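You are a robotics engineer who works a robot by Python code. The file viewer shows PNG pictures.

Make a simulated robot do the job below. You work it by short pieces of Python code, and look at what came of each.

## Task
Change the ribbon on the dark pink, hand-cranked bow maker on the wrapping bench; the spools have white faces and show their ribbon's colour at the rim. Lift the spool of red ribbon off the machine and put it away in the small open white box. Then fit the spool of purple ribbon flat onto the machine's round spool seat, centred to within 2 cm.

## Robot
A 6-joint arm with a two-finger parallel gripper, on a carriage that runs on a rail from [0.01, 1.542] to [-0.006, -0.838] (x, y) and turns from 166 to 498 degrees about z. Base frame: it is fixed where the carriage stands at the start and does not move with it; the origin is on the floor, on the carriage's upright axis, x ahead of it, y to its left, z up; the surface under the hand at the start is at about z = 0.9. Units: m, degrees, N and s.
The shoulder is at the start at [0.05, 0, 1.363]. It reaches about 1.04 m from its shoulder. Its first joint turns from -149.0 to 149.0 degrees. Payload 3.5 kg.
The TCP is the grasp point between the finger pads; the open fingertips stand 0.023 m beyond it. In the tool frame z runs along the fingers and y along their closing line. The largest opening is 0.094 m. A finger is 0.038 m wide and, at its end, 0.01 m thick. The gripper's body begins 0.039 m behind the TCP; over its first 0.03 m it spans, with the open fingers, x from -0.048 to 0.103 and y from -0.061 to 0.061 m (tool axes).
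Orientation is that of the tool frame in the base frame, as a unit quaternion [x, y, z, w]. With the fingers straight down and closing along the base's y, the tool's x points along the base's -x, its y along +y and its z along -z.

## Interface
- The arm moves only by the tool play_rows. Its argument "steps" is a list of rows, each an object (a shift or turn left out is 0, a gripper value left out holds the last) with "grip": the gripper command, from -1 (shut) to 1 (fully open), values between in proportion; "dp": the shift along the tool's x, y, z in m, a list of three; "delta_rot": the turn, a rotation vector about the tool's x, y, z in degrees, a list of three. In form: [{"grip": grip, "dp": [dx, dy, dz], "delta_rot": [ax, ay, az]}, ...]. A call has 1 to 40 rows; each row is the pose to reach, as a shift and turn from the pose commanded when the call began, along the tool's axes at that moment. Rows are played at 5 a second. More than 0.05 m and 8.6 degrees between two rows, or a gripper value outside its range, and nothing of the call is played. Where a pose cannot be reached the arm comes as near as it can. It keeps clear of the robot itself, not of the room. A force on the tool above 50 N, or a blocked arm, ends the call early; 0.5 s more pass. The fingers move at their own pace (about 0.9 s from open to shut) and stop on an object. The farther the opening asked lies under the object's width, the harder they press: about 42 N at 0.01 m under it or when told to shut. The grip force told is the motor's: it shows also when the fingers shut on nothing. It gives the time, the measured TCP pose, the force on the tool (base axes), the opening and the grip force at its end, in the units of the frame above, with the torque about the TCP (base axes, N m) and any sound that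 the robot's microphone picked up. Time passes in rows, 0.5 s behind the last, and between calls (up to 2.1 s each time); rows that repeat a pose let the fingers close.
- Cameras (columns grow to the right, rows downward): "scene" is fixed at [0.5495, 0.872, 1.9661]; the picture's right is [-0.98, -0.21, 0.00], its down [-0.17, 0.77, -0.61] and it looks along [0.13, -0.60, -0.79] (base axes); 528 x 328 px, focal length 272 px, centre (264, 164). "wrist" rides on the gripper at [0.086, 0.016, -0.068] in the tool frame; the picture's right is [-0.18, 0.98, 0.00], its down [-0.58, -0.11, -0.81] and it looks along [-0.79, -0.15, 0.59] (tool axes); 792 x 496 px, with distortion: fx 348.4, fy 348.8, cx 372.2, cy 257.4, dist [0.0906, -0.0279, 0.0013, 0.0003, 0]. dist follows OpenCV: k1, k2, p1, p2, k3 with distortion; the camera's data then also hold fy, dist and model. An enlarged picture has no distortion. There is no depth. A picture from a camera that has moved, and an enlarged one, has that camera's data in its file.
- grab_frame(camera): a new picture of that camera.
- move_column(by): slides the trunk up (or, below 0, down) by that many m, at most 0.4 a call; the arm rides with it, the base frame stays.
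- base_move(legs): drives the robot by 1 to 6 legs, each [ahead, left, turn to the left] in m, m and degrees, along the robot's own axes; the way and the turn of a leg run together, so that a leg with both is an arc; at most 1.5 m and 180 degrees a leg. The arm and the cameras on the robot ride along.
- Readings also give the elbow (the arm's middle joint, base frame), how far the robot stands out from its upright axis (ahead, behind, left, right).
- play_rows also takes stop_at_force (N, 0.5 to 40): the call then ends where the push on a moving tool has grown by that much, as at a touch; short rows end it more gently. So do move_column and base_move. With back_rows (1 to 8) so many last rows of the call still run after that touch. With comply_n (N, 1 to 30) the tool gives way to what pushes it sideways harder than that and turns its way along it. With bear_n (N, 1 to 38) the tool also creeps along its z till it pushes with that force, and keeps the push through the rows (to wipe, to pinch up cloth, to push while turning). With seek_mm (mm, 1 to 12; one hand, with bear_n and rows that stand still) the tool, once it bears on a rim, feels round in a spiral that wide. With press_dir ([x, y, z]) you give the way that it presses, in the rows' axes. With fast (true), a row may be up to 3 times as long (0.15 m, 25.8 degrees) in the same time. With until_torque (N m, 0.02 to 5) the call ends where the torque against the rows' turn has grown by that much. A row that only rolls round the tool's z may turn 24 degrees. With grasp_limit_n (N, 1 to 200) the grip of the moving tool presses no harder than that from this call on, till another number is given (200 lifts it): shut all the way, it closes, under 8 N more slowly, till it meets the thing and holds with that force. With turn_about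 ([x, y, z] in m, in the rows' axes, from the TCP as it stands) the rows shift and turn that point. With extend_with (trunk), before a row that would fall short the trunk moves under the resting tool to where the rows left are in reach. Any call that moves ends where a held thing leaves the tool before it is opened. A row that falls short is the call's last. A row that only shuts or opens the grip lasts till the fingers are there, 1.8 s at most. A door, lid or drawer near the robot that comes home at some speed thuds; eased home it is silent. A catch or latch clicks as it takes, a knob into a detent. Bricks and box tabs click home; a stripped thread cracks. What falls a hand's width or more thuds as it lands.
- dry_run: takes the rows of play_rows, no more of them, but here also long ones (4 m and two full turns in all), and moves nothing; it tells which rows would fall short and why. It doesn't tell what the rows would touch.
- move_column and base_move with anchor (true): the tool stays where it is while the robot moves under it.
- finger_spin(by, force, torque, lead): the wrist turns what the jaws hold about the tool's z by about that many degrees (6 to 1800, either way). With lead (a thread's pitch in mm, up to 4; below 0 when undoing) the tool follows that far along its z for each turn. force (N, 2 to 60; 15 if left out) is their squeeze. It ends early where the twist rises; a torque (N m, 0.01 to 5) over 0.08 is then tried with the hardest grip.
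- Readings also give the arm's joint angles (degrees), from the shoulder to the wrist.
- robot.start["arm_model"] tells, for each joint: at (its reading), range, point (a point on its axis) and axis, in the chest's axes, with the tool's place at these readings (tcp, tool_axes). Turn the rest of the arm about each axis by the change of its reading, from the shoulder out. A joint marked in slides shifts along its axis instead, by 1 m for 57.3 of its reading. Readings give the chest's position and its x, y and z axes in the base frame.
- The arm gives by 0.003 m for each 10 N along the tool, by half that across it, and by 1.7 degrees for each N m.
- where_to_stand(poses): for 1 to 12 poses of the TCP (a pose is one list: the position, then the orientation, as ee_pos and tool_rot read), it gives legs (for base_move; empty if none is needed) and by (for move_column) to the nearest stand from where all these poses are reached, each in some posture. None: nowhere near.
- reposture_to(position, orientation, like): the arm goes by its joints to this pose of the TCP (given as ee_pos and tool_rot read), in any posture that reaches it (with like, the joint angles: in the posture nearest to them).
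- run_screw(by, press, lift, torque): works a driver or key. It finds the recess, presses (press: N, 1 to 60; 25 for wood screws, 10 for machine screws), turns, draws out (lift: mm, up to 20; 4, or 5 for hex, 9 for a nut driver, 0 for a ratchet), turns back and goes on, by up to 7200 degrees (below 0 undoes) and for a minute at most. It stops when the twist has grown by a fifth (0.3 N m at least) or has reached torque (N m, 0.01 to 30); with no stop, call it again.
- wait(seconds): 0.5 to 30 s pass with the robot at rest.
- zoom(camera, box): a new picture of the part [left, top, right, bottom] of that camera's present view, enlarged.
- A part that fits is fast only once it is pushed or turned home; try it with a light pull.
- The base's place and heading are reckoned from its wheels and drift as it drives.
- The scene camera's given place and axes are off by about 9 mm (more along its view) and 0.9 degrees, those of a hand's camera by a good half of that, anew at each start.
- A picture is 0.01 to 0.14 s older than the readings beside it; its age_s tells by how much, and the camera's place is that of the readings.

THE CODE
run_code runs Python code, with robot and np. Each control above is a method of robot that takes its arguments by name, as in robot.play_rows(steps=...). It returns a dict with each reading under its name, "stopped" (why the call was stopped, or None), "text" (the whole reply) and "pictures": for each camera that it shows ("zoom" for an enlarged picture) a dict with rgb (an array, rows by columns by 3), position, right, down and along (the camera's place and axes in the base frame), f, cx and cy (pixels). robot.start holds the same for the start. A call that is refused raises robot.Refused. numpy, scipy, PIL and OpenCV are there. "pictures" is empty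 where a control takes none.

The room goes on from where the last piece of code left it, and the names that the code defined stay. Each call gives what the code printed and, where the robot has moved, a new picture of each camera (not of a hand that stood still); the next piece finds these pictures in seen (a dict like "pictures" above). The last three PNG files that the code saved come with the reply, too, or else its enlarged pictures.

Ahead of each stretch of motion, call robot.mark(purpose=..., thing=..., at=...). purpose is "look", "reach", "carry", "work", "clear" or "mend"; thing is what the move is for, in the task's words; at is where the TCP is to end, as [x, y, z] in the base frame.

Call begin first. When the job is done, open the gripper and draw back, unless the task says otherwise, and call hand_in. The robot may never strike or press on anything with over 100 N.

Request:
begin()

```text
The code runs in /workdir/runs/start0.
clock: 0.0
ee_pos: [0.3621, -0.3519, 1.1905]
tool_rot: [-0.001, 1.0, 0.0, 0.0]
wrist_force: [0.2, 0.3, -0.7]
moment: [0.03, -0.01, 0.02]
width: 0.0938
gripper_force: 0.0
joint angles: [48.3, 0.0, 2.2, 1.8, 0.0, -90.0, -48.3]
elbow: [0.2952, -0.2777, 1.3635]
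trunk travel left (down, up): [-0.888, 0.082]
robot x, y, heading: [-0.0041, 0.0006, 0.1]
stands out: [0.415, 0.287, 1.753, 1.049]
chest position: [0.0006, -0.0004, 1.3633]
chest axes: [[1.0, 0.0, 0.0], [0.0, 1.0, 0.0], [0.0, 0.0, 1.0]]
at 0 s; pictures: scene, wrist
```

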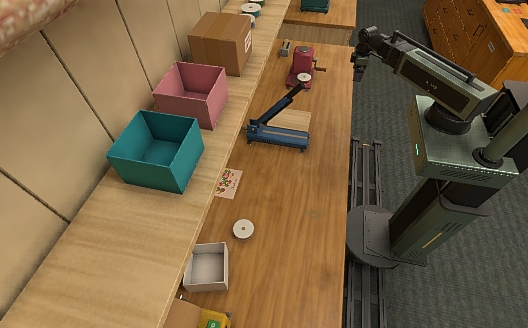

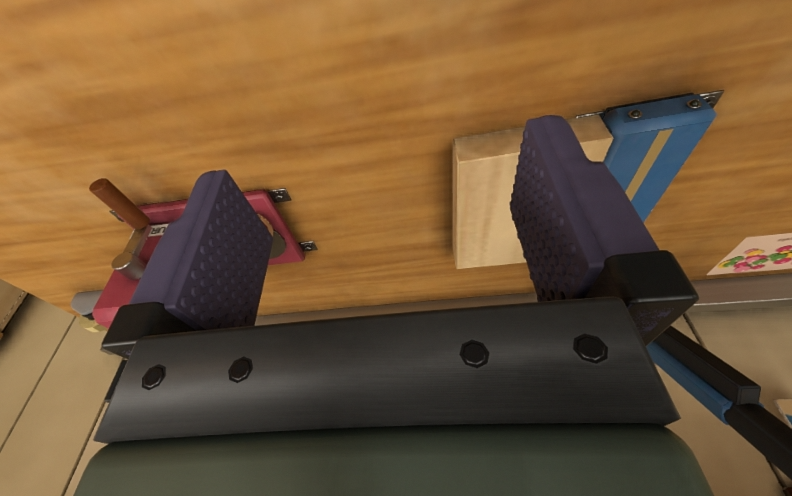

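```python
print(robot.start.keys())
for k,v in robot.start.items():
    if k not in ('pictures',): print(k, v)
for n,p in robot.start['pictures'].items():
    print(n, {k:v for k,v in p.items() if k!='rgb'})
z1=robot.zoom(camera='scene', box=[265,30,353,100])
z2=robot.zoom(camera='scene', box=[170,205,280,305])
z3=robot.zoom(camera='scene', box=[200,0,370,170])
```

```text
dict_keys(['stopped', 'text', 'clock', 'ee_pos', 'tool_rot', 'wrist_force', 'moment', 'width', 'gripper_force', 'joint angles', 'elbow', 'trunk travel left (down, up)', 'robot x, y, heading', 'stands out', 'chest position', 'chest axes', 'pictures', 'arm_model'])
stopped None
text clock: 0.0
ee_pos: [0.3621, -0.3519, 1.1905]
tool_rot: [-0.001, 1.0, 0.0, 0.0]
wrist_force: [0.2, 0.3, -0.7]
moment: [0.03, -0.01, 0.02]
width: 0.0938
gripper_force: 0.0
joint angles: [48.3, 0.0, 2.2, 1.8, 0.0, -90.0, -48.3]
elbow: [0.2952, -0.2777, 1.3635]
trunk travel left (down, up): [-0.888, 0.082]
robot x, y, heading: [-0.0041, 0.0006, 0.1]
stands out: [0.415, 0.287, 1.753, 1.049]
chest position: [0.0006, -0.0004, 1.3633]
chest axes: [[1.0, 0.0, 0.0], [0.0, 1.0, 0.0], [0.0, 0.0, 1.0]]
clock 0.0
ee_pos [0.3621, -0.3519, 1.1905]
tool_rot [-0.001, 1.0, 0.0, 0.0]
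wrist_force [0.2, 0.3, -0.7]
moment [0.03, -0.01, 0.02]
width 0.0938
gripper_force 0.0
joint angles [48.3, 0.0, 2.2, 1.8, 0.0, -90.0, -48.3]
elbow [0.2952, -0.2777, 1.3635]
trunk travel left (down, up) [-0.888, 0.082]
robot x, y, heading [-0.0041, 0.0006, 0.1]
stands out [0.415, 0.287, 1.753, 1.049]
chest position [0.0006, -0.0004, 1.3633]
chest axes [[1.0, 0.0, 0.0], [0.0, 1.0, 0.0], [0.0, 0.0, 1.0]]
arm_model {'at': [48.32, 0.0, 2.2, 1.8, 0.0, -90.0, -48.32], 'range': [[-147.0, 147.0], [0.0, 0.0], [0.0, 14.0], [0.0, 14.0], [-164.0, 164.0], [-115.0, 115.0], [-172.0, 172.0]], 'point': [[0.05, 0.0, -0.11], [0.05, 0.0, 0.0], [0.2617, -0.2379, 0.0], [0.2959, -0.2762, 0.0], [0.2959, -0.2762, 0.0], [0.3624, -0.3509, 0.0], [0.3624, -0.3509, -0.065]], 'axis': [[0.0, 0.0, -1.0], [0.0, 0.0, 0.0], [0.6649, -0.7469, 0.0], [0.6649, -0.7469, 0.0], [0.6649, -0.7469, 0.0], [-0.7469, -0.6649, 0.0001], [0.0, 0.0, -1.0]], 'slides': [False, False, True, True, False, False, False], 'tcp': [0.3624, -0.3509, -0.172], 'tool_axes': [[-1.0, 0.0001, 0.0], [0.0, 1.0, 0.0], [0.0, 0.0, -1.0]]}
scene {'position': array([0.5495, 0.872 , 1.9661]), 'right': array([-0.9773, -0.2119,  0.    ]), 'down': array([-0.1672,  0.7711, -0.6144]), 'along': array([ 0.1302, -0.6004, -0.789 ]), 'f': 272.3, 'cx': 264.0, 'cy': 164.0, 'age_s': 0.091}
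wrist {'position': array([ 0.2773, -0.3348,  1.2596]), 'right': array([ 1.832e-01,  9.831e-01, -6.000e-04]), 'down': array([ 0.5823, -0.108 ,  0.8057]), 'along': array([ 0.792 , -0.1479, -0.5923]), 'f': 348.4, 'cx': 372.2, 'cy': 257.4, 'fy': 348.8, 'dist': array([ 0.0906, -0.0279,  0.0013,  0.0003,  0.    ]), 'model': 'radial', 'age_s': 0.123}
at 0 s; pictures: 002_zoom.png, 003_zoom.png, 004_zoom.png
```

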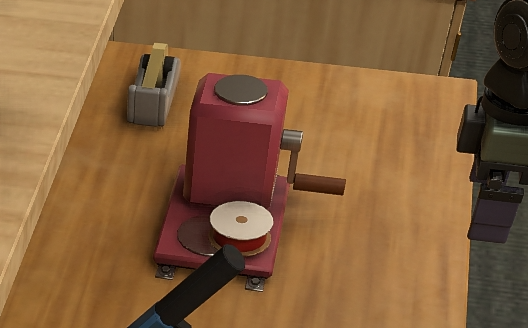

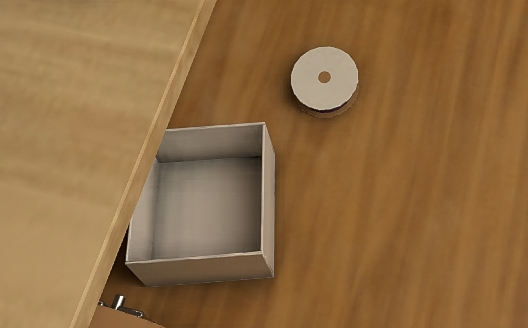

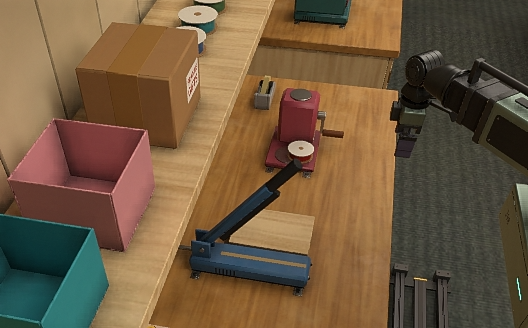

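```python
from PIL import Image
def save(p,name,s=1):
    im=Image.fromarray(p['rgb'])
    if s!=1: im=im.resize((int(im.width*s),int(im.height*s)),Image.LANCZOS)
    im.save(name)
za=robot.zoom(camera='scene', box=[280,62,324,92])['pictures']['zoom']
zb=robot.zoom(camera='scene', box=[220,213,268,245])['pictures']['zoom']
zc=robot.zoom(camera='scene', box=[215,0,295,50])['pictures']['zoom']
for z in (za,zb,zc): print(z['rgb'].shape,{k:v for k,v in z.items() if k!='rgb'})
save(za,'a.png',2);save(zb,'b.png',2);save(zc,'c.png',2)
```

```text
(328, 528, 3) {'position': array([0.5495, 0.872 , 1.9661]), 'right': array([-0.9773, -0.2119,  0.    ]), 'down': array([-0.1672,  0.7711, -0.6144]), 'along': array([ 0.1302, -0.6004, -0.789 ]), 'f': 2977.5, 'cx': -151.5, 'cy': 1115.2, 'age_s': 0.091}
(328, 528, 3) {'position': array([0.5495, 0.872 , 1.9661]), 'right': array([-0.9773, -0.2119,  0.    ]), 'down': array([-0.1672,  0.7711, -0.6144]), 'along': array([ 0.1302, -0.6004, -0.789 ]), 'f': 2791.4, 'cx': 469.0, 'cy': -502.2, 'age_s': 0.091}
(328, 528, 3) {'position': array([0.5495, 0.872 , 1.9661]), 'right': array([-0.9773, -0.2119,  0.    ]), 'down': array([-0.1672,  0.7711, -0.6144]), 'along': array([ 0.1302, -0.6004, -0.789 ]), 'f': 1786.5, 'cx': 323.0, 'cy': 1075.8, 'age_s': 0.091}
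at 0 s; pictures: a.png, b.png, c.png
```

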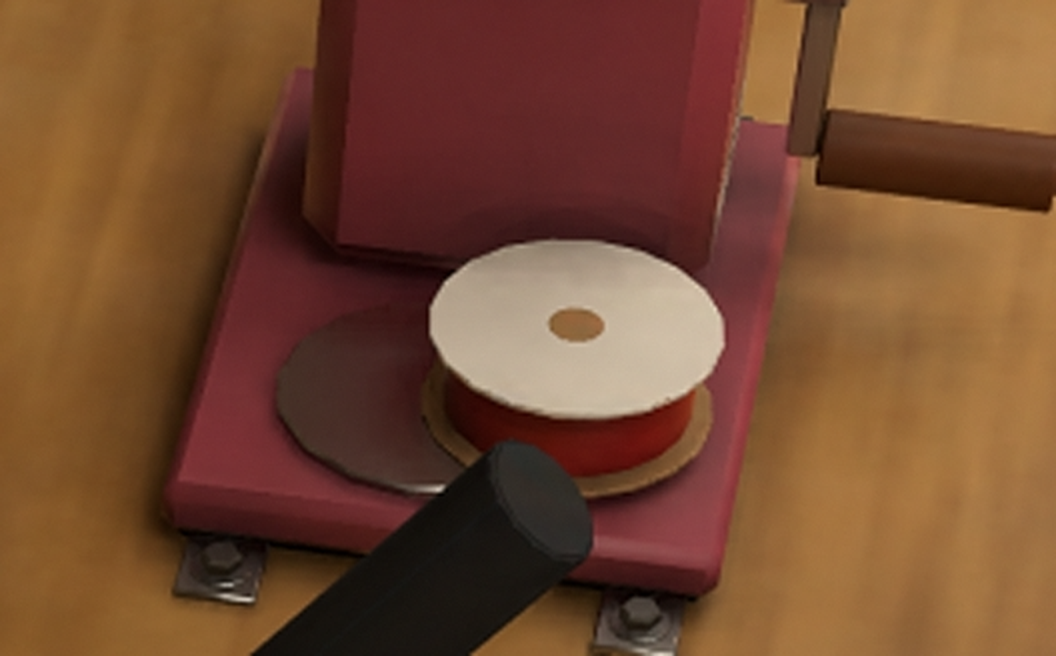

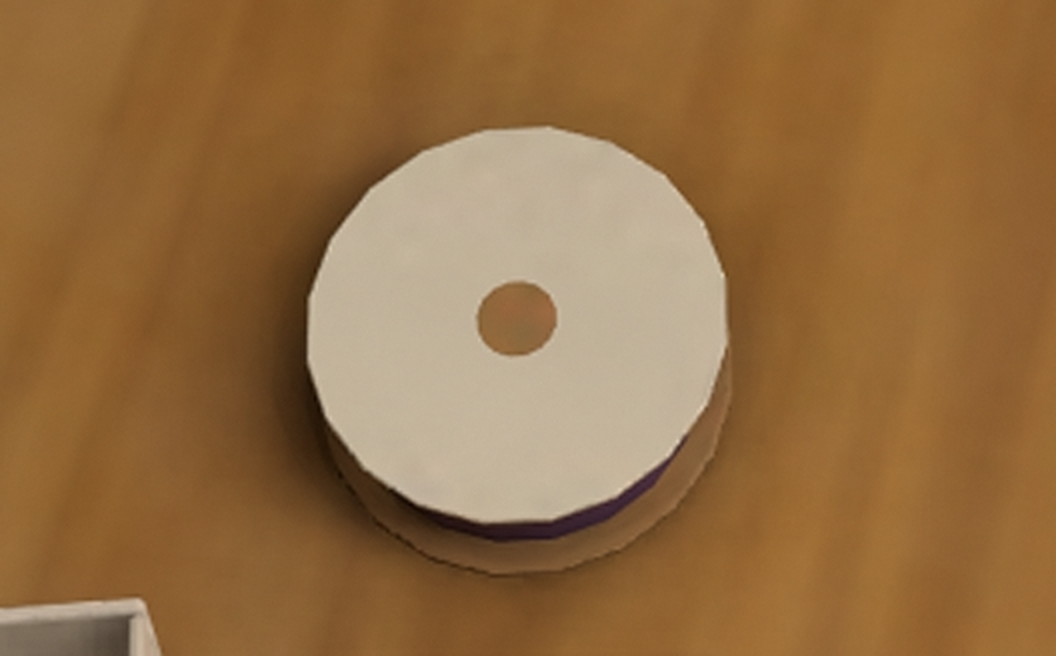

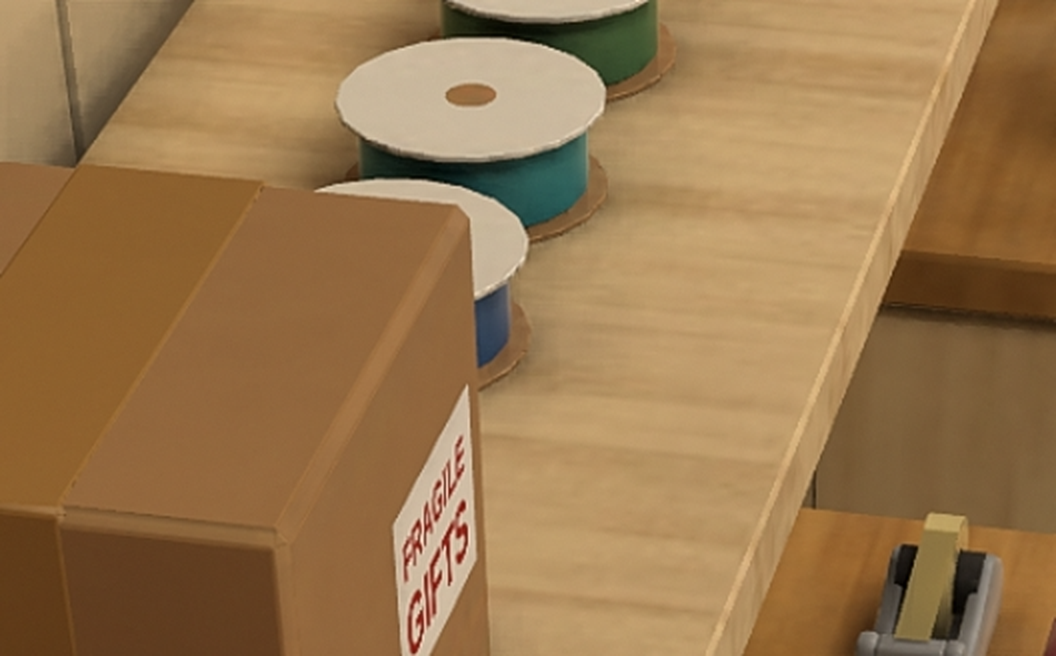

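```python
import cv2
from scipy.spatial.transform import Rotation as Rot
np.set_printoptions(precision=4,suppress=True)
def ray(p,u,v):
    if 'dist' in p and p.get('dist') is not None:
        K=np.array([[p['f'],0,p['cx']],[0,p.get('fy',p['f']),p['cy']],[0,0,1.]])
        x,y=cv2.undistortPoints(np.array([[[u,v]]],float),K,np.array(p['dist'],float))[0,0]
    else:
        x=(u-p['cx'])/p['f']; y=(v-p['cy'])/p.get('fy',p['f'])
    d=np.array(p['along'])+x*np.array(p['right'])+y*np.array(p['down'])
    return np.array(p['position']),d/np.linalg.norm(d)
def onz(p,u,v,z):
    o,d=ray(p,u,v); return o+d*(z-o[2])/d[2]
def proj(p,X):
    X=np.array(X,float)-np.array(p['position'])
    x,y,z=X@np.array(p['right']),X@np.array(p['down']),X@np.array(p['along'])
    x/=z;y/=z
    if 'dist' in p and p.get('dist') is not None:
        k1,k2,p1,p2,k3=p['dist'];r=x*x+y*y;s=1+k1*r+k2*r*r+k3*r**3
        x,y=x*s+2*p1*x*y+p2*(r+2*x*x), y*s+p1*(r+2*y*y)+2*p2*x*y
    return np.array([p['cx']+p['f']*x,p['cy']+p.get('fy',p['f'])*y])
def tri(*rays):
    A=np.zeros((3,3));b=np.zeros(3)
    for o,d in rays:
        M=np.eye(3)-np.outer(d,d);A+=M;b+=M@o
    X=np.linalg.solve(A,b)
    return X,[np.linalg.norm(np.cross(X-o,d)) for o,d in rays]
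S=robot.start['pictures']['scene'];W0=robot.start['pictures']['wrist']
for z in (0.9,0.93):
    print('purple top',onz(zb,517/2,319/2,z),np.linalg.norm(onz(zb,308/2,325/2,z)-onz(zb,728/2,315/2,z)))
print('purple bottom front', onz(zb,525/2,575/2,0.9))
for z in (0.92,0.93,0.95,0.96):
    print(z,'red top',onz(za,577/2,325/2,z),np.linalg.norm(onz(za,430/2,320/2,z)-onz(za,724/2,334/2,z)),'seat left',onz(za,277/2,395/2,z))
print('bolts',onz(za,223/2,555/2,0.905),onz(za,641/2,610/2,0.905))
w1=robot.zoom(camera='wrist', box=[70,150,330,330])['pictures']['zoom']
w2=robot.zoom(camera='wrist', box=[230,175,340,275])['pictures']['zoom']
zd=robot.zoom(camera='scene', box=[275,38,335,78])['pictures']['zoom']
save(w1,'a.png',1.5);save(w2,'b.png',1.5);save(zd,'c.png',2)
```

```text
purple top [0.7369 0.4139 0.9   ] 0.0857297063017944
purple top [0.7316 0.4268 0.93  ] 0.08331727670883506
purple bottom front [0.7213 0.4661 0.9   ]
0.92 red top [ 0.6189 -0.6792  0.92  ] 0.08679729971062018 seat left [ 0.7005 -0.6261  0.92  ]
0.93 red top [ 0.6182 -0.6643  0.93  ] 0.08596757693353745 seat left [ 0.699  -0.6117  0.93  ]
0.95 red top [ 0.6169 -0.6347  0.95  ] 0.08430813137937204 seat left [ 0.6962 -0.5831  0.95  ]
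0.96 red top [ 0.6162 -0.6199  0.96  ] 0.08347840860228939 seat left [ 0.6947 -0.5688  0.96  ]
bolts [ 0.7061 -0.5678  0.905 ] [ 0.5849 -0.5679  0.905 ]
at 0 s; pictures: a.png, b.png, c.png
```

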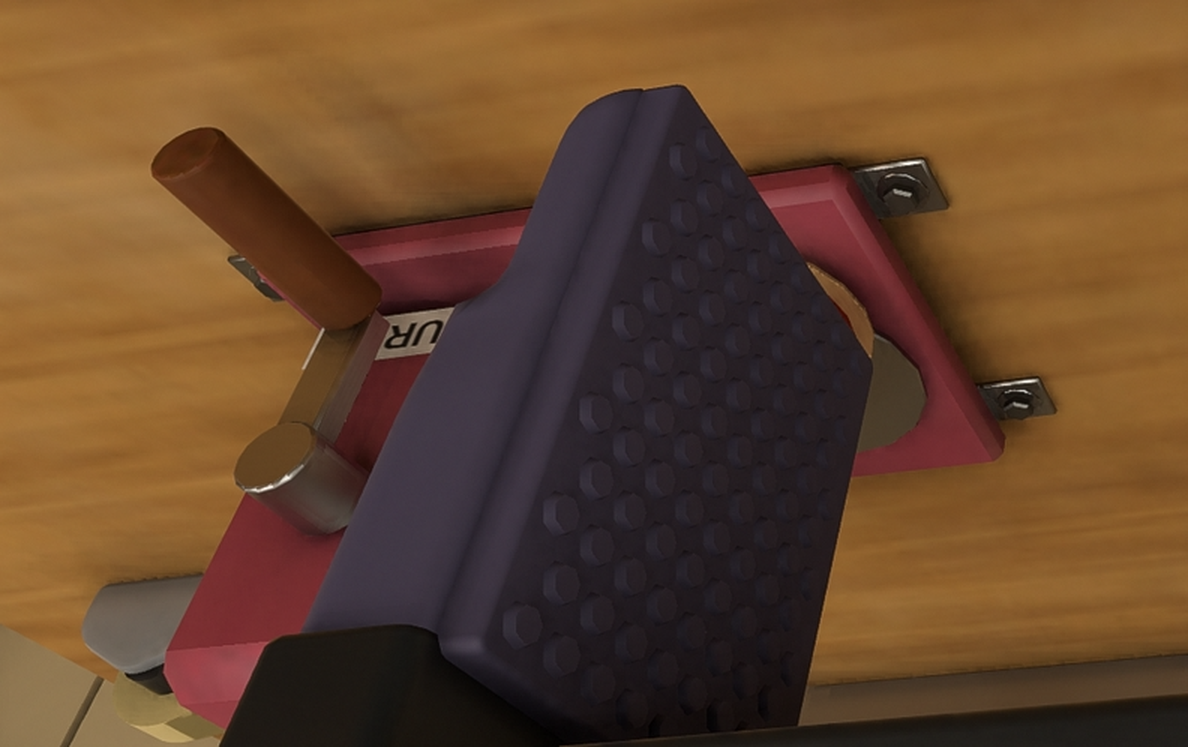

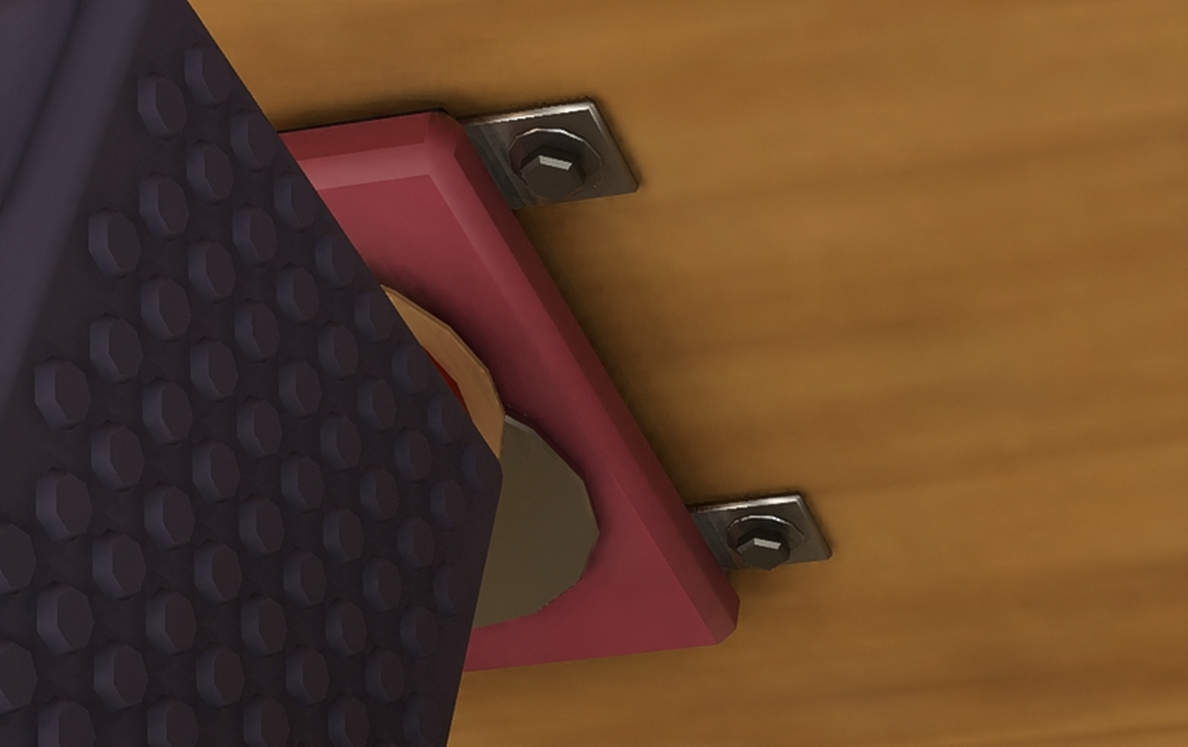

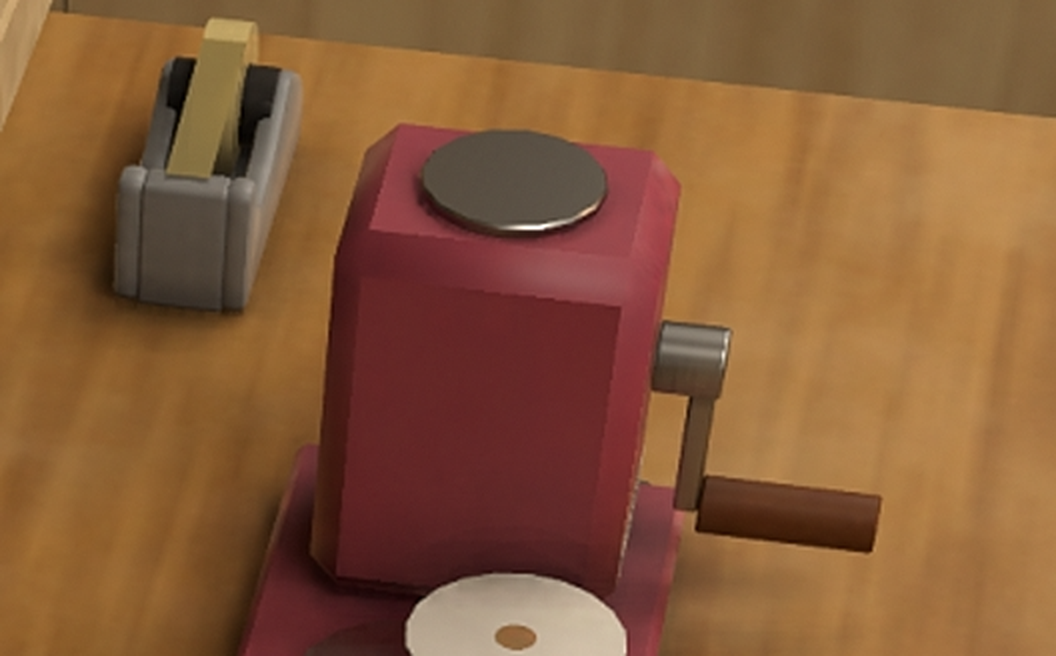

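```python
b1=tri(ray(za,641/2,610/2),ray(w2,552/1.5,172/1.5)); b2=tri(ray(za,223/2,555/2),ray(w2,764/1.5,550/1.5))
print(b1,b2)
print('wrist-only at .907',onz(w2,552/1.5,172/1.5,.907),onz(w2,764/1.5,550/1.5,.907))
print('crank end',tri(ray(zd,878/2,522/2),ray(w1,187/1.5,152/1.5)))
print('crank hub',tri(ray(zd,728/2,362/2),ray(w1,275/1.5,455/1.5)))
print('base corner near top', tri(ray(za,712/2,545/2),ray(w2,430/1.5,176/1.5)))
print('base corner far top', tri(ray(za,183/2,482/2),ray(w2,714/1.5,642/1.5)))
ze=robot.zoom(camera='scene', box=[232,75,332,160])['pictures']['zoom']
w3=robot.zoom(camera='wrist', box=[440,60,792,300])['pictures']['zoom']
w4=robot.zoom(camera='wrist', box=[600,280,792,496])['pictures']['zoom']
save(ze,'a.png',2);save(w3,'b.png',1.5);save(w4,'c.png',1.5)
```

```text
(array([ 0.5791, -0.5186,  0.9309]), [np.float64(0.009658965025703322), np.float64(0.009658965025703292)]) (array([ 0.6972, -0.5216,  0.9263]), [np.float64(0.011193840315978735), np.float64(0.011193840315978717)])
wrist-only at .907 [ 0.5895 -0.5228  0.907 ] [ 0.7059 -0.5216  0.907 ]
crank end (array([ 0.4857, -0.6715,  0.9811]), [np.float64(0.011550253139107661), np.float64(0.01155025313910768)])
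crank hub (array([ 0.5531, -0.6813,  1.0306]), [np.float64(0.013245974537751035), np.float64(0.013245974537750956)])
base corner near top (array([ 0.563 , -0.5313,  0.9457]), [np.float64(0.009640307544682454), np.float64(0.009640307544682574)])
base corner far top (array([ 0.7123, -0.537 ,  0.9375]), [np.float64(0.011033128012113345), np.float64(0.011033128012113183)])
at 0 s; pictures: a.png, b.png, c.png
```

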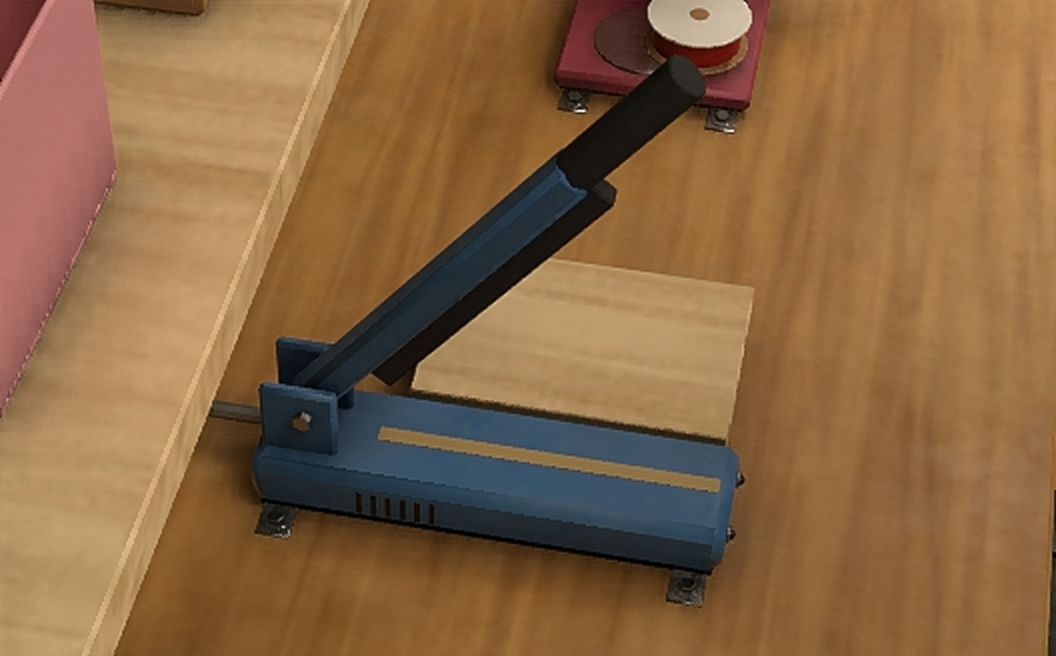

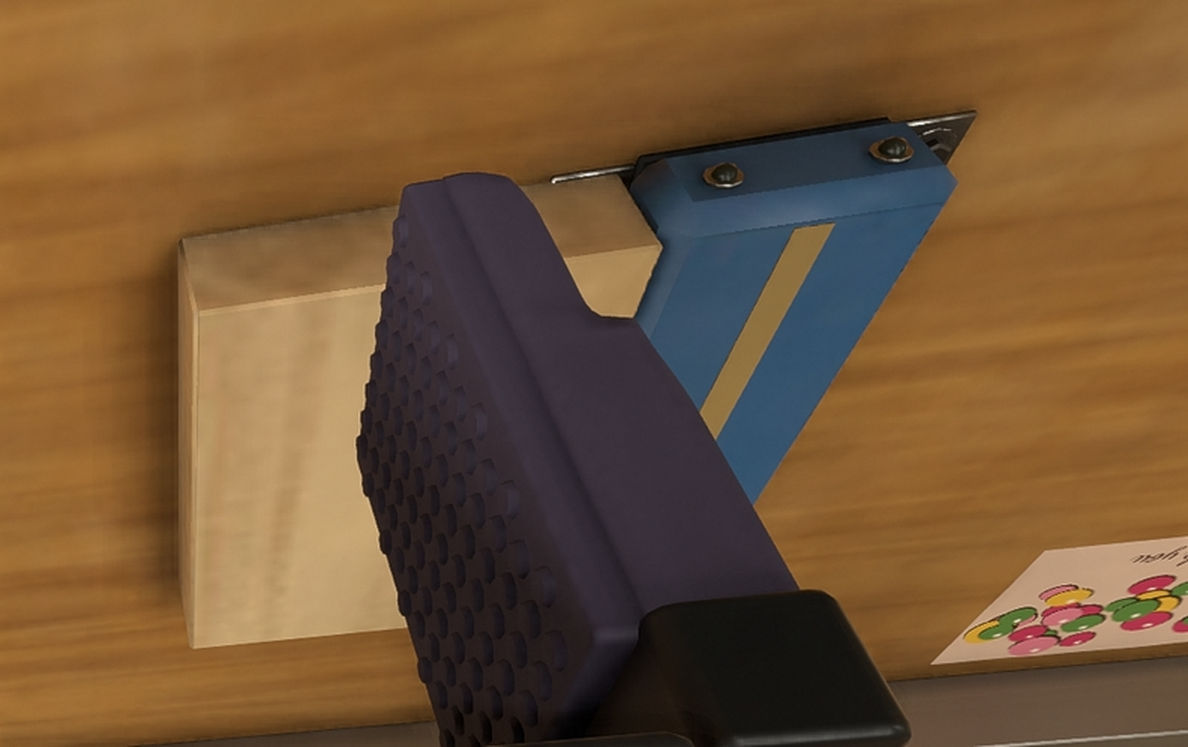

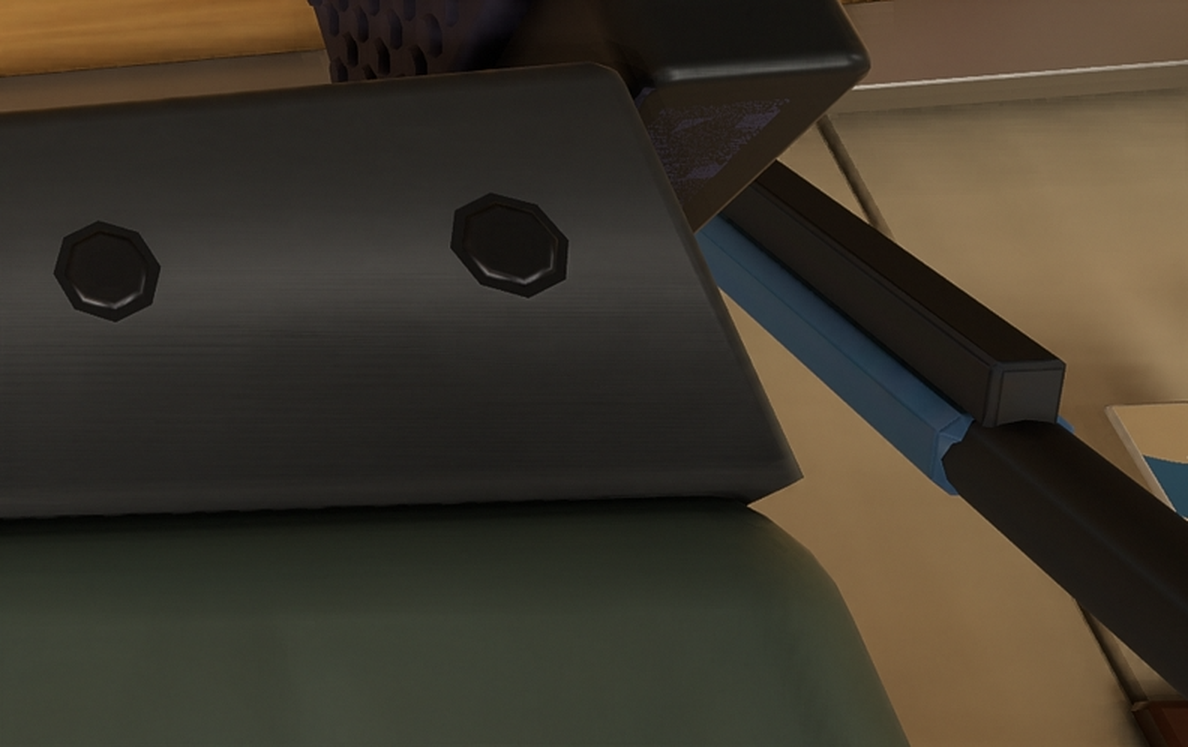

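```python
print('bench back edge', onz(w3,900/1.5,683/1.5,0.9), onz(w3,1180/1.5,655/1.5,0.9), onz(w1,820/1.5,685/1.5,0.9))
print('card corners', onz(w3,931/1.5,663/1.5,0.9), onz(w3,1045/1.5,550/1.5,0.9))
for (u,v) in [(0,268),(100,150),(165,60)]: pass
zf=robot.zoom(camera='scene', box=[340,15,410,95])['pictures']['zoom']
zg=robot.zoom(camera='scene', box=[0,0,300,328])['pictures']['zoom']
zh=robot.zoom(camera='scene', box=[165,160,285,328])['pictures']['zoom']
save(zf,'a.png',2);save(zg,'b.png',2);save(zh,'c.png',2)
```

```text
bench back edge [0.9347 0.1362 0.9   ] [0.9309 0.2795 0.9   ] [ 0.9262 -0.7095  0.9   ]
card corners [0.914  0.1429 0.9   ] [0.8093 0.1446 0.9   ]
at 0 s; pictures: a.png, b.png, c.png
```

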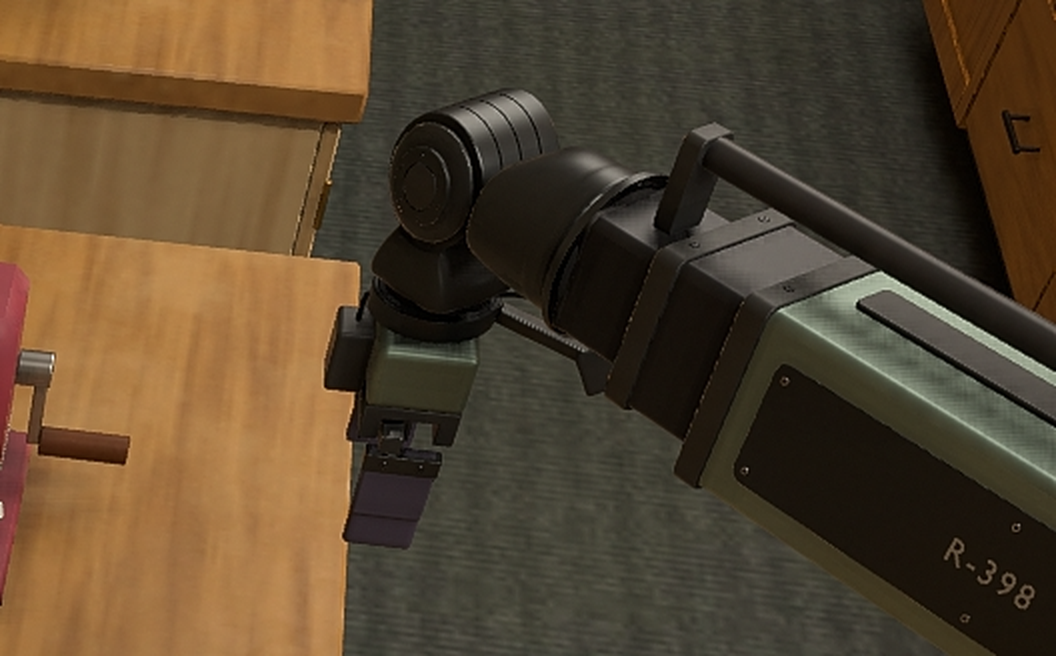

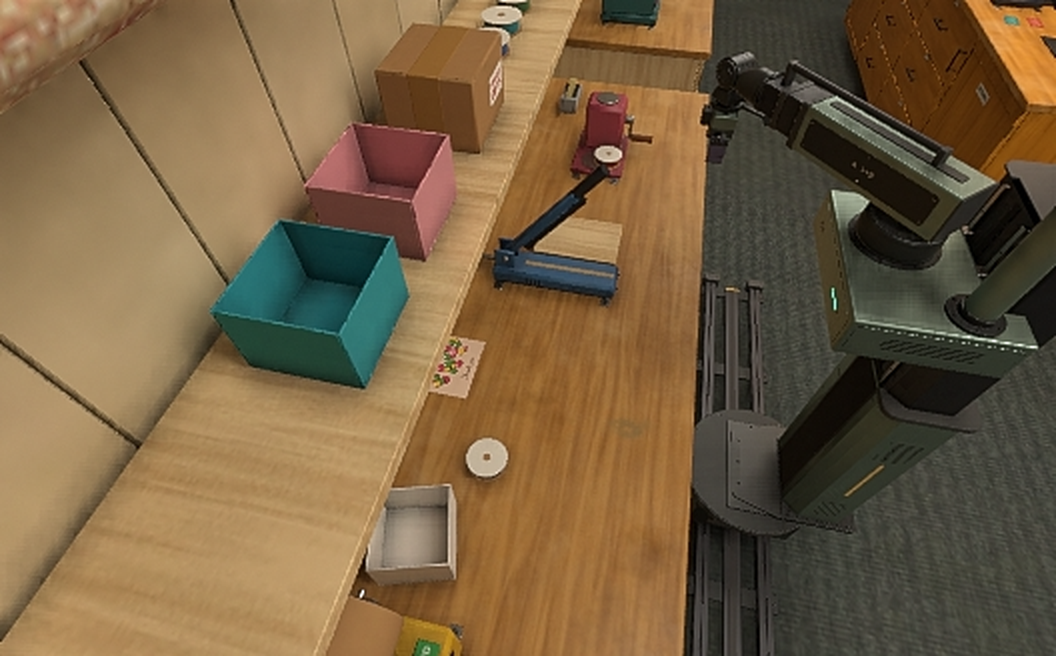

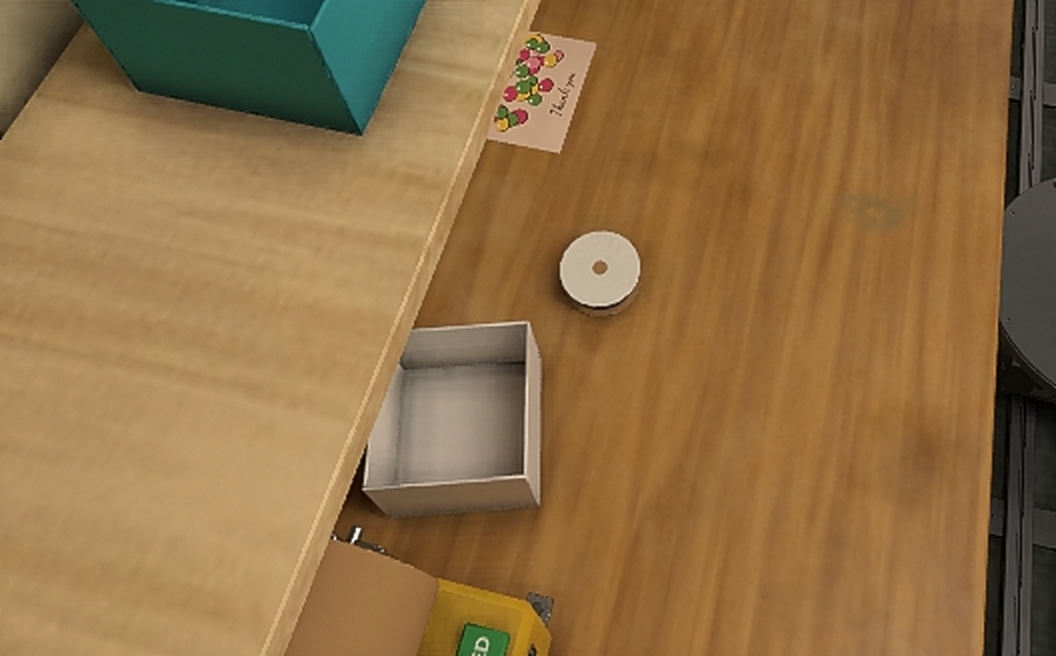

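```python
from scipy.optimize import least_squares
def corr(p,e):
    # e: rotvec in camera axes(3), shift in camera axes(3)
    R=np.array([p['right'],p['down'],p['along']]).T
    R2=R@Rot.from_rotvec(e[:3]).as_matrix()
    q=dict(p);q['right'],q['down'],q['along']=R2.T;q['position']=np.array(p['position'])+R@e[3:6]
    return q
def ob(p,u,v,s): return (p,(u+.5)/s-.5,(v+.5)/s-.5)
def iss(p): return abs(p['position'][2]-1.9661)<1e-3
pts={
 'bolt1':[ob(za,641,610,2),ob(w2,552,174,1.5)],
 'bolt2':[ob(za,223,555,2),ob(w2,764,551,1.5)],
 'tab1':[ob(w2,590,98,1.5),ob(za,678,665,2)][:1]+[ob(ze,735,133,2)],
 'tab2':[ob(w2,831,556,1.5),ob(za,175,594,2)],
 'tab2b':[ob(w2,801,493,1.5),ob(za,255,603,2)],
 'crank':[ob(zd,877,523,2),ob(w1,187,152,1.5)],
 'hub':[ob(zd,727,362,2),ob(w1,275,455,1.5)],
 'bc_far':[ob(za,183,482,2),ob(w2,714,642,1.5)],
 'block':[ob(ze,753,289,2),ob(w3,199,313,1.5)],
 'scr1':[ob(ze,742,480,2),ob(w3,723,172,1.5)],
 'scr2':[ob(ze,732,535,2),ob(w3,893,146,1.5)],
 'str1':[ob(ze,720,479,2),ob(w3,795,227,1.5)],
 'str2':[ob(ze,719,492,2),ob(w3,834,224,1.5)],
 'stab':[ob(ze,702,606,2),ob(w3,976,111,1.5)],
 'card':[ob(zh,596,43,2),ob(w3,1045,550,1.5)],
 'bar':[ob(ze,611,190,2),ob(w4,1030,395,1.5)],
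}
plane={'card':0.0,'tab1':0.002,'tab2':0.002,'tab2b':0.002,'stab':0.002}
known=[(np.array([0.3621,-0.3519+0.052,1.1675]),ob(zf,377,545,2),0.003)]
def solve(pts,plane,known,verbose=True):
    names=list(pts)
    X0=np.array([tri(*[ray(*o) for o in pts[n]])[0] for n in names])
    def res(x):
        es,ew,zb_=x[:6],x[6:12],x[12];X=x[13:].reshape(-1,3);r=[]
        r+=list(es[:3]/np.radians(0.6))+list(es[3:]/np.array([.006,.006,.01]))+list(ew[:3]/np.radians(.35))+list(ew[3:]/np.array([.003,.003,.005]))+[(zb_-0.9)/0.02]
        for n,P in zip(names,X):
            for p,u,v in pts[n]:
                q=corr(p,es if iss(p) else ew);o,d=ray(q,u,v)
                r+=list(np.cross(P-o,d)/(0.0012 if n!='bar' else .004))
            if n in plane: r.append((P[2]-zb_-plane[n])/0.001)
        for P,(p,u,v),s in known:
            q=corr(p,es if iss(p) else ew);o,d=ray(q,u,v);r+=list(np.cross(P-o,d)/s)
        return np.array(r)
    s=least_squares(res,np.r_[np.zeros(12),0.9,X0.ravel()])
    x=s.x;C=np.linalg.inv(s.jac.T@s.jac);sd=np.sqrt(np.diag(C))
    out={n:P for n,P in zip(names,x[13:].reshape(-1,3))}
    if verbose:
        print('cost',s.cost,'es',np.degrees(x[:3]),x[3:6],'ew',np.degrees(x[6:9]),x[9:12],'zb',x[12],sd[12])
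        for i,n in enumerate(names): print(n,out[n],sd[13+3*i:16+3*i],np.round(tri(*[ray(corr(p,x[:6] if iss(p) else x[6:12]),u,v) for p,u,v in pts[n]])[1],4))
    return x[:6],x[6:12],x[12],out
es,ew,ZB,P3=solve(pts,plane,known)
def C(p): return corr(p,es if iss(p) else ew)
def at(p,u,v,s,z): 
    p,u,v=ob(p,u,v,s); return onz(C(p),u,v,z)
```

```text
cost 3.73632800440566 es [-0.5451 -0.2981 -0.3291] [-0.0004  0.0035  0.0047] ew [-0.3235 -0.1963  0.0643] [-0.0009  0.0018 -0.001 ] zb 0.900115512314538 0.0042716749868960575
bolt1 [ 0.594  -0.5275  0.9082] [0.0038 0.0049 0.0046] [0.0002 0.0002]
bolt2 [ 0.7127 -0.5273  0.9075] [0.0044 0.0051 0.0046] [0.0001 0.0001]
tab1 [ 0.582  -0.5159  0.9021] [0.0037 0.0047 0.0043] [0.0002 0.0002]
tab2 [ 0.724  -0.5155  0.9019] [0.0044 0.005  0.0044] [0.0004 0.0004]
tab2b [ 0.701  -0.5152  0.902 ] [0.0043 0.005  0.0044] [0.0001 0.0001]
crank [ 0.4996 -0.6951  0.9525] [0.0038 0.0073 0.0051] [0.0003 0.0003]
hub [ 0.5665 -0.6958  1.011 ] [0.004  0.0066 0.0043] [0.0005 0.0005]
bc_far [ 0.7278 -0.5427  0.9193] [0.0045 0.0052 0.0046] [0.0005 0.0005]
block [ 0.5467 -0.2886  0.9445] [0.0033 0.0034 0.0039] [0.0001 0.0001]
scr1 [ 0.5323 -0.1175  0.9293] [0.0033 0.0034 0.0039] [0.0004 0.0004]
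scr2 [ 0.5326 -0.0672  0.9292] [0.0033 0.0034 0.0039] [0.0002 0.0002]
str1 [ 0.546  -0.0981  0.9464] [0.0033 0.0034 0.0038] [0.0005 0.0005]
str2 [ 0.5458 -0.0865  0.9469] [0.0033 0.0034 0.0038] [0.0003 0.0003]
stab [ 0.5438 -0.0252  0.9025] [0.0035 0.0036 0.0041] [0.0002 0.0002]
card [0.82   0.1464 0.9   ] [0.0049 0.0046 0.0044] [0.0009 0.0009]
bar [ 0.6373 -0.0933  1.1737] [0.0047 0.0054 0.0045] [0.0007 0.0007]
at 0 s; pictures: none, as the robot has not moved
```

```python
# purple
pb=at(zb,525,575,2,ZB+0.001)
for h in (0.026,0.03,0.034,0.038):
    c=at(zb,517,319,2,ZB+h); f=at(zb,517,524,2,ZB+h)
    print(h,'purple',c,'D',np.linalg.norm(at(zb,308,325,2,ZB+h)-at(zb,728,315,2,ZB+h)),'front',f,pb)
for z in (0.945,0.95,0.955,0.96):
    print(z,'red',at(za,577,325,2,z),np.linalg.norm(at(za,430,320,2,z)-at(za,724,334,2,z)))
for z in (0.92,0.923):
    print('red bottom L/R',at(za,421,400,2,z),at(za,713,412,2,z),at(za,590,498,2,z))
    P=np.array([at(za,u,v,2,z) for u,v in [(277,395),(284,368),(310,335),(360,310),(300,447),(345,475),(410,490)]]+[at(w2,u,v,1.5,z) for u,v in [(507,415),(553,440),(587,485),(600,530),(582,578),(540,612),(480,627)]])
    A=np.c_[2*P[:,:2],np.ones(len(P))];s=np.linalg.lstsq(A,(P[:,:2]**2).sum(1),rcond=None)[0];print('seat',s[:2],np.sqrt(s[2]+s[0]**2+s[1]**2))
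print('body foot',at(za,338,245,2,.92),at(za,690,272,2,.92),at(za,305,215,2,.92))
print('base', at(za,295,68,2,.92),at(za,795,130,2,.92),at(za,712,545,2,.92))
# body top : front face vertical at y of the foot
yb=at(za,338,245,2,.92)[1]
def aty(p,u,v,s,y):
    p,u,v=ob(p,u,v,s);o,d=ray(C(p),u,v);return o+d*(y-o[1])/d[1]
def atx(p,u,v,s,x):
    p,u,v=ob(p,u,v,s);o,d=ray(C(p),u,v);return o+d*(x-o[0])/d[0]
print('face top',aty(zd,360,280,2,yb),aty(zd,620,306,2,yb),'disc',aty(zd,514,180,2,-0.6955))
print('lever tip',aty(ze,686,76,2,-0.093),'pivot',aty(ze,302,422,2,-0.06))
# box
zi=z2['pictures']['zoom']
bl=at(zh,385,515,2,ZB);br=at(zh,540,506,2,ZB);print('box bottom',bl,br)
for h in (0.06,0.07,0.08,0.09):
    print(h,[at(zh,u,v,2,ZB+h) for u,v in [(362,489),(527,476),(528,322)]])
# shelf
for u,v in [(0,643),(140,443),(222,335),(443,25)]: print('shelf back',atx(zg,u,v,2,0.95),atx(zg,u,v,2,1.0))
for z in (1.35,1.4,1.45,1.5): print('shelf front',at(zh,262,655,2,z),at(zh,525,0,2,z),at(zc,975,0,2,z))
print('back edge',at(w3,900,683,1.5,ZB),at(w1,820,685,1.5,ZB))
print('front edge',at(zg,685,650,2,ZB),at(zf,358,264,2,ZB))
```

```text
0.026 purple [0.7329 0.4405 0.9261] D 0.08281684635783153 front [0.7218 0.4811 0.9261] [0.7216 0.4814 0.9011]
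0.03 purple [0.7322 0.4421 0.9301] D 0.08249651407654729 front [0.7211 0.4826 0.9301] [0.7216 0.4814 0.9011]
0.034 purple [0.7315 0.4438 0.9341] D 0.08217618179526297 front [0.7204 0.4841 0.9341] [0.7216 0.4814 0.9011]
0.038 purple [0.7308 0.4455 0.9381] D 0.08185584951397876 front [0.7198 0.4857 0.9381] [0.7216 0.4814 0.9011]
0.945 red [ 0.6264 -0.6028  0.945 ] 0.08308253865127423
0.95 red [ 0.626  -0.5956  0.95  ] 0.08267336675654914
0.955 red [ 0.6257 -0.5883  0.955 ] 0.082264194861824
0.96 red [ 0.6253 -0.5811  0.96  ] 0.08185502296709886
red bottom L/R [ 0.6673 -0.5937  0.92  ] [ 0.5848 -0.6064  0.92  ] [ 0.614 -0.559  0.92 ]
seat [ 0.6665 -0.5941] 0.04421730656692513
red bottom L/R [ 0.6669 -0.5895  0.923 ] [ 0.5847 -0.6021  0.923 ] [ 0.6138 -0.5548  0.923 ]
seat [ 0.6643 -0.5915] 0.044375113622852604
body foot [ 0.7022 -0.6628  0.92  ] [ 0.5994 -0.6722  0.92  ] [ 0.7141 -0.6756  0.92  ]
base [ 0.7291 -0.7499  0.92  ] [ 0.5772 -0.7507  0.92  ] [ 0.5778 -0.5452  0.92  ]
face top [ 0.7042 -0.6628  1.0462] [ 0.608  -0.6628  1.0484] disc [ 0.6544 -0.6955  1.0735]
lever tip [ 0.6029 -0.093   1.257 ] pivot [ 0.8186 -0.06    0.977 ]
box bottom [0.8674 0.7078 0.9001] [0.73   0.669  0.9001]
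0.06 [array([0.8775, 0.7016, 0.9601]), array([0.7385, 0.6593, 0.9601]), array([0.7807, 0.5239, 0.9601])]
0.07 [array([0.8742, 0.7033, 0.9701]), array([0.7366, 0.6614, 0.9701]), array([0.7784, 0.5274, 0.9701])]
0.08 [array([0.8709, 0.705 , 0.9801]), array([0.7348, 0.6635, 0.9801]), array([0.7761, 0.5308, 0.9801])]
0.09 [array([0.8676, 0.7067, 0.9901]), array([0.7329, 0.6656, 0.9901]), array([0.7738, 0.5343, 0.9901])]
shelf back [0.95   0.9001 1.4929] [1.     0.9036 1.4345]
shelf back [0.95   0.7345 1.4951] [1.     0.7174 1.437 ]
shelf back [0.95  0.602 1.489] [1.     0.5683 1.4301]
shelf back [ 0.95   -0.1597  1.4844] [ 1.     -0.2886  1.4249]
shelf front [0.7674 0.8511 1.35  ] [0.7668 0.4279 1.35  ] [ 0.7614 -0.6621  1.35  ]
shelf front [0.7496 0.8528 1.4   ] [0.749  0.4643 1.4   ] [ 0.7441 -0.5364  1.4   ]
shelf front [0.7318 0.8545 1.45  ] [0.7312 0.5007 1.45  ] [ 0.7267 -0.4107  1.45  ]
shelf front [0.714  0.8562 1.5   ] [0.7134 0.5371 1.5   ] [ 0.7094 -0.285   1.5   ]
back edge [0.9461 0.1377 0.9001] [ 0.9379 -0.7201  0.9001]
front edge [0.3206 0.6907 0.9001] [ 0.3222 -1.1061  0.9001]
at 0 s; pictures: none, as the robot has not moved
```

```python
zk=robot.zoom(camera='scene', box=[178,236,240,298])['pictures']['zoom']
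zl=robot.zoom(camera='scene', box=[345,40,395,86])['pictures']['zoom']
save(zk,'a.png',3);save(zl,'b.png',3)
print('side box',aty(zf,325,386,2,-0.335),aty(zf,339,308,2,-0.335),aty(zf,347,437,2,-0.35))
print('green',aty(zf,367,404,2,-0.32),aty(zf,460,413,2,-0.32),'ring',aty(zf,370,300,2,-0.352),aty(zf,502,305,2,-0.352))
print('cam',aty(zf,590,393,2,-0.335),aty(zf,578,355,2,-0.335),aty(zf,605,390,2,-0.335))
print('chest',at(zg,832,190,2,1.21),at(zg,850,318,2,1.21))
print('brown', atx(w4,1140,705,1.5,0.96),'poster',atx(w4,1107,405,1.5,0.96))
```

```text
side box [ 0.4105 -0.335   1.2404] [ 0.4145 -0.335   1.2874] [ 0.3887 -0.35    1.2012]
green [ 0.3871 -0.32    1.2416] [ 0.3366 -0.32    1.243 ] ring [ 0.3974 -0.352   1.2846] [ 0.3278 -0.352   1.2905]
cam [ 0.27   -0.335   1.2554] [ 0.2834 -0.335   1.2766] [ 0.2629 -0.335   1.2582]
chest [ 0.1216 -0.1952  1.21  ] [0.1296 0.1667 1.21  ]
brown [0.96   0.0994 1.2144] poster [0.96   0.15   1.1016]
at 0 s; pictures: a.png, b.png
```

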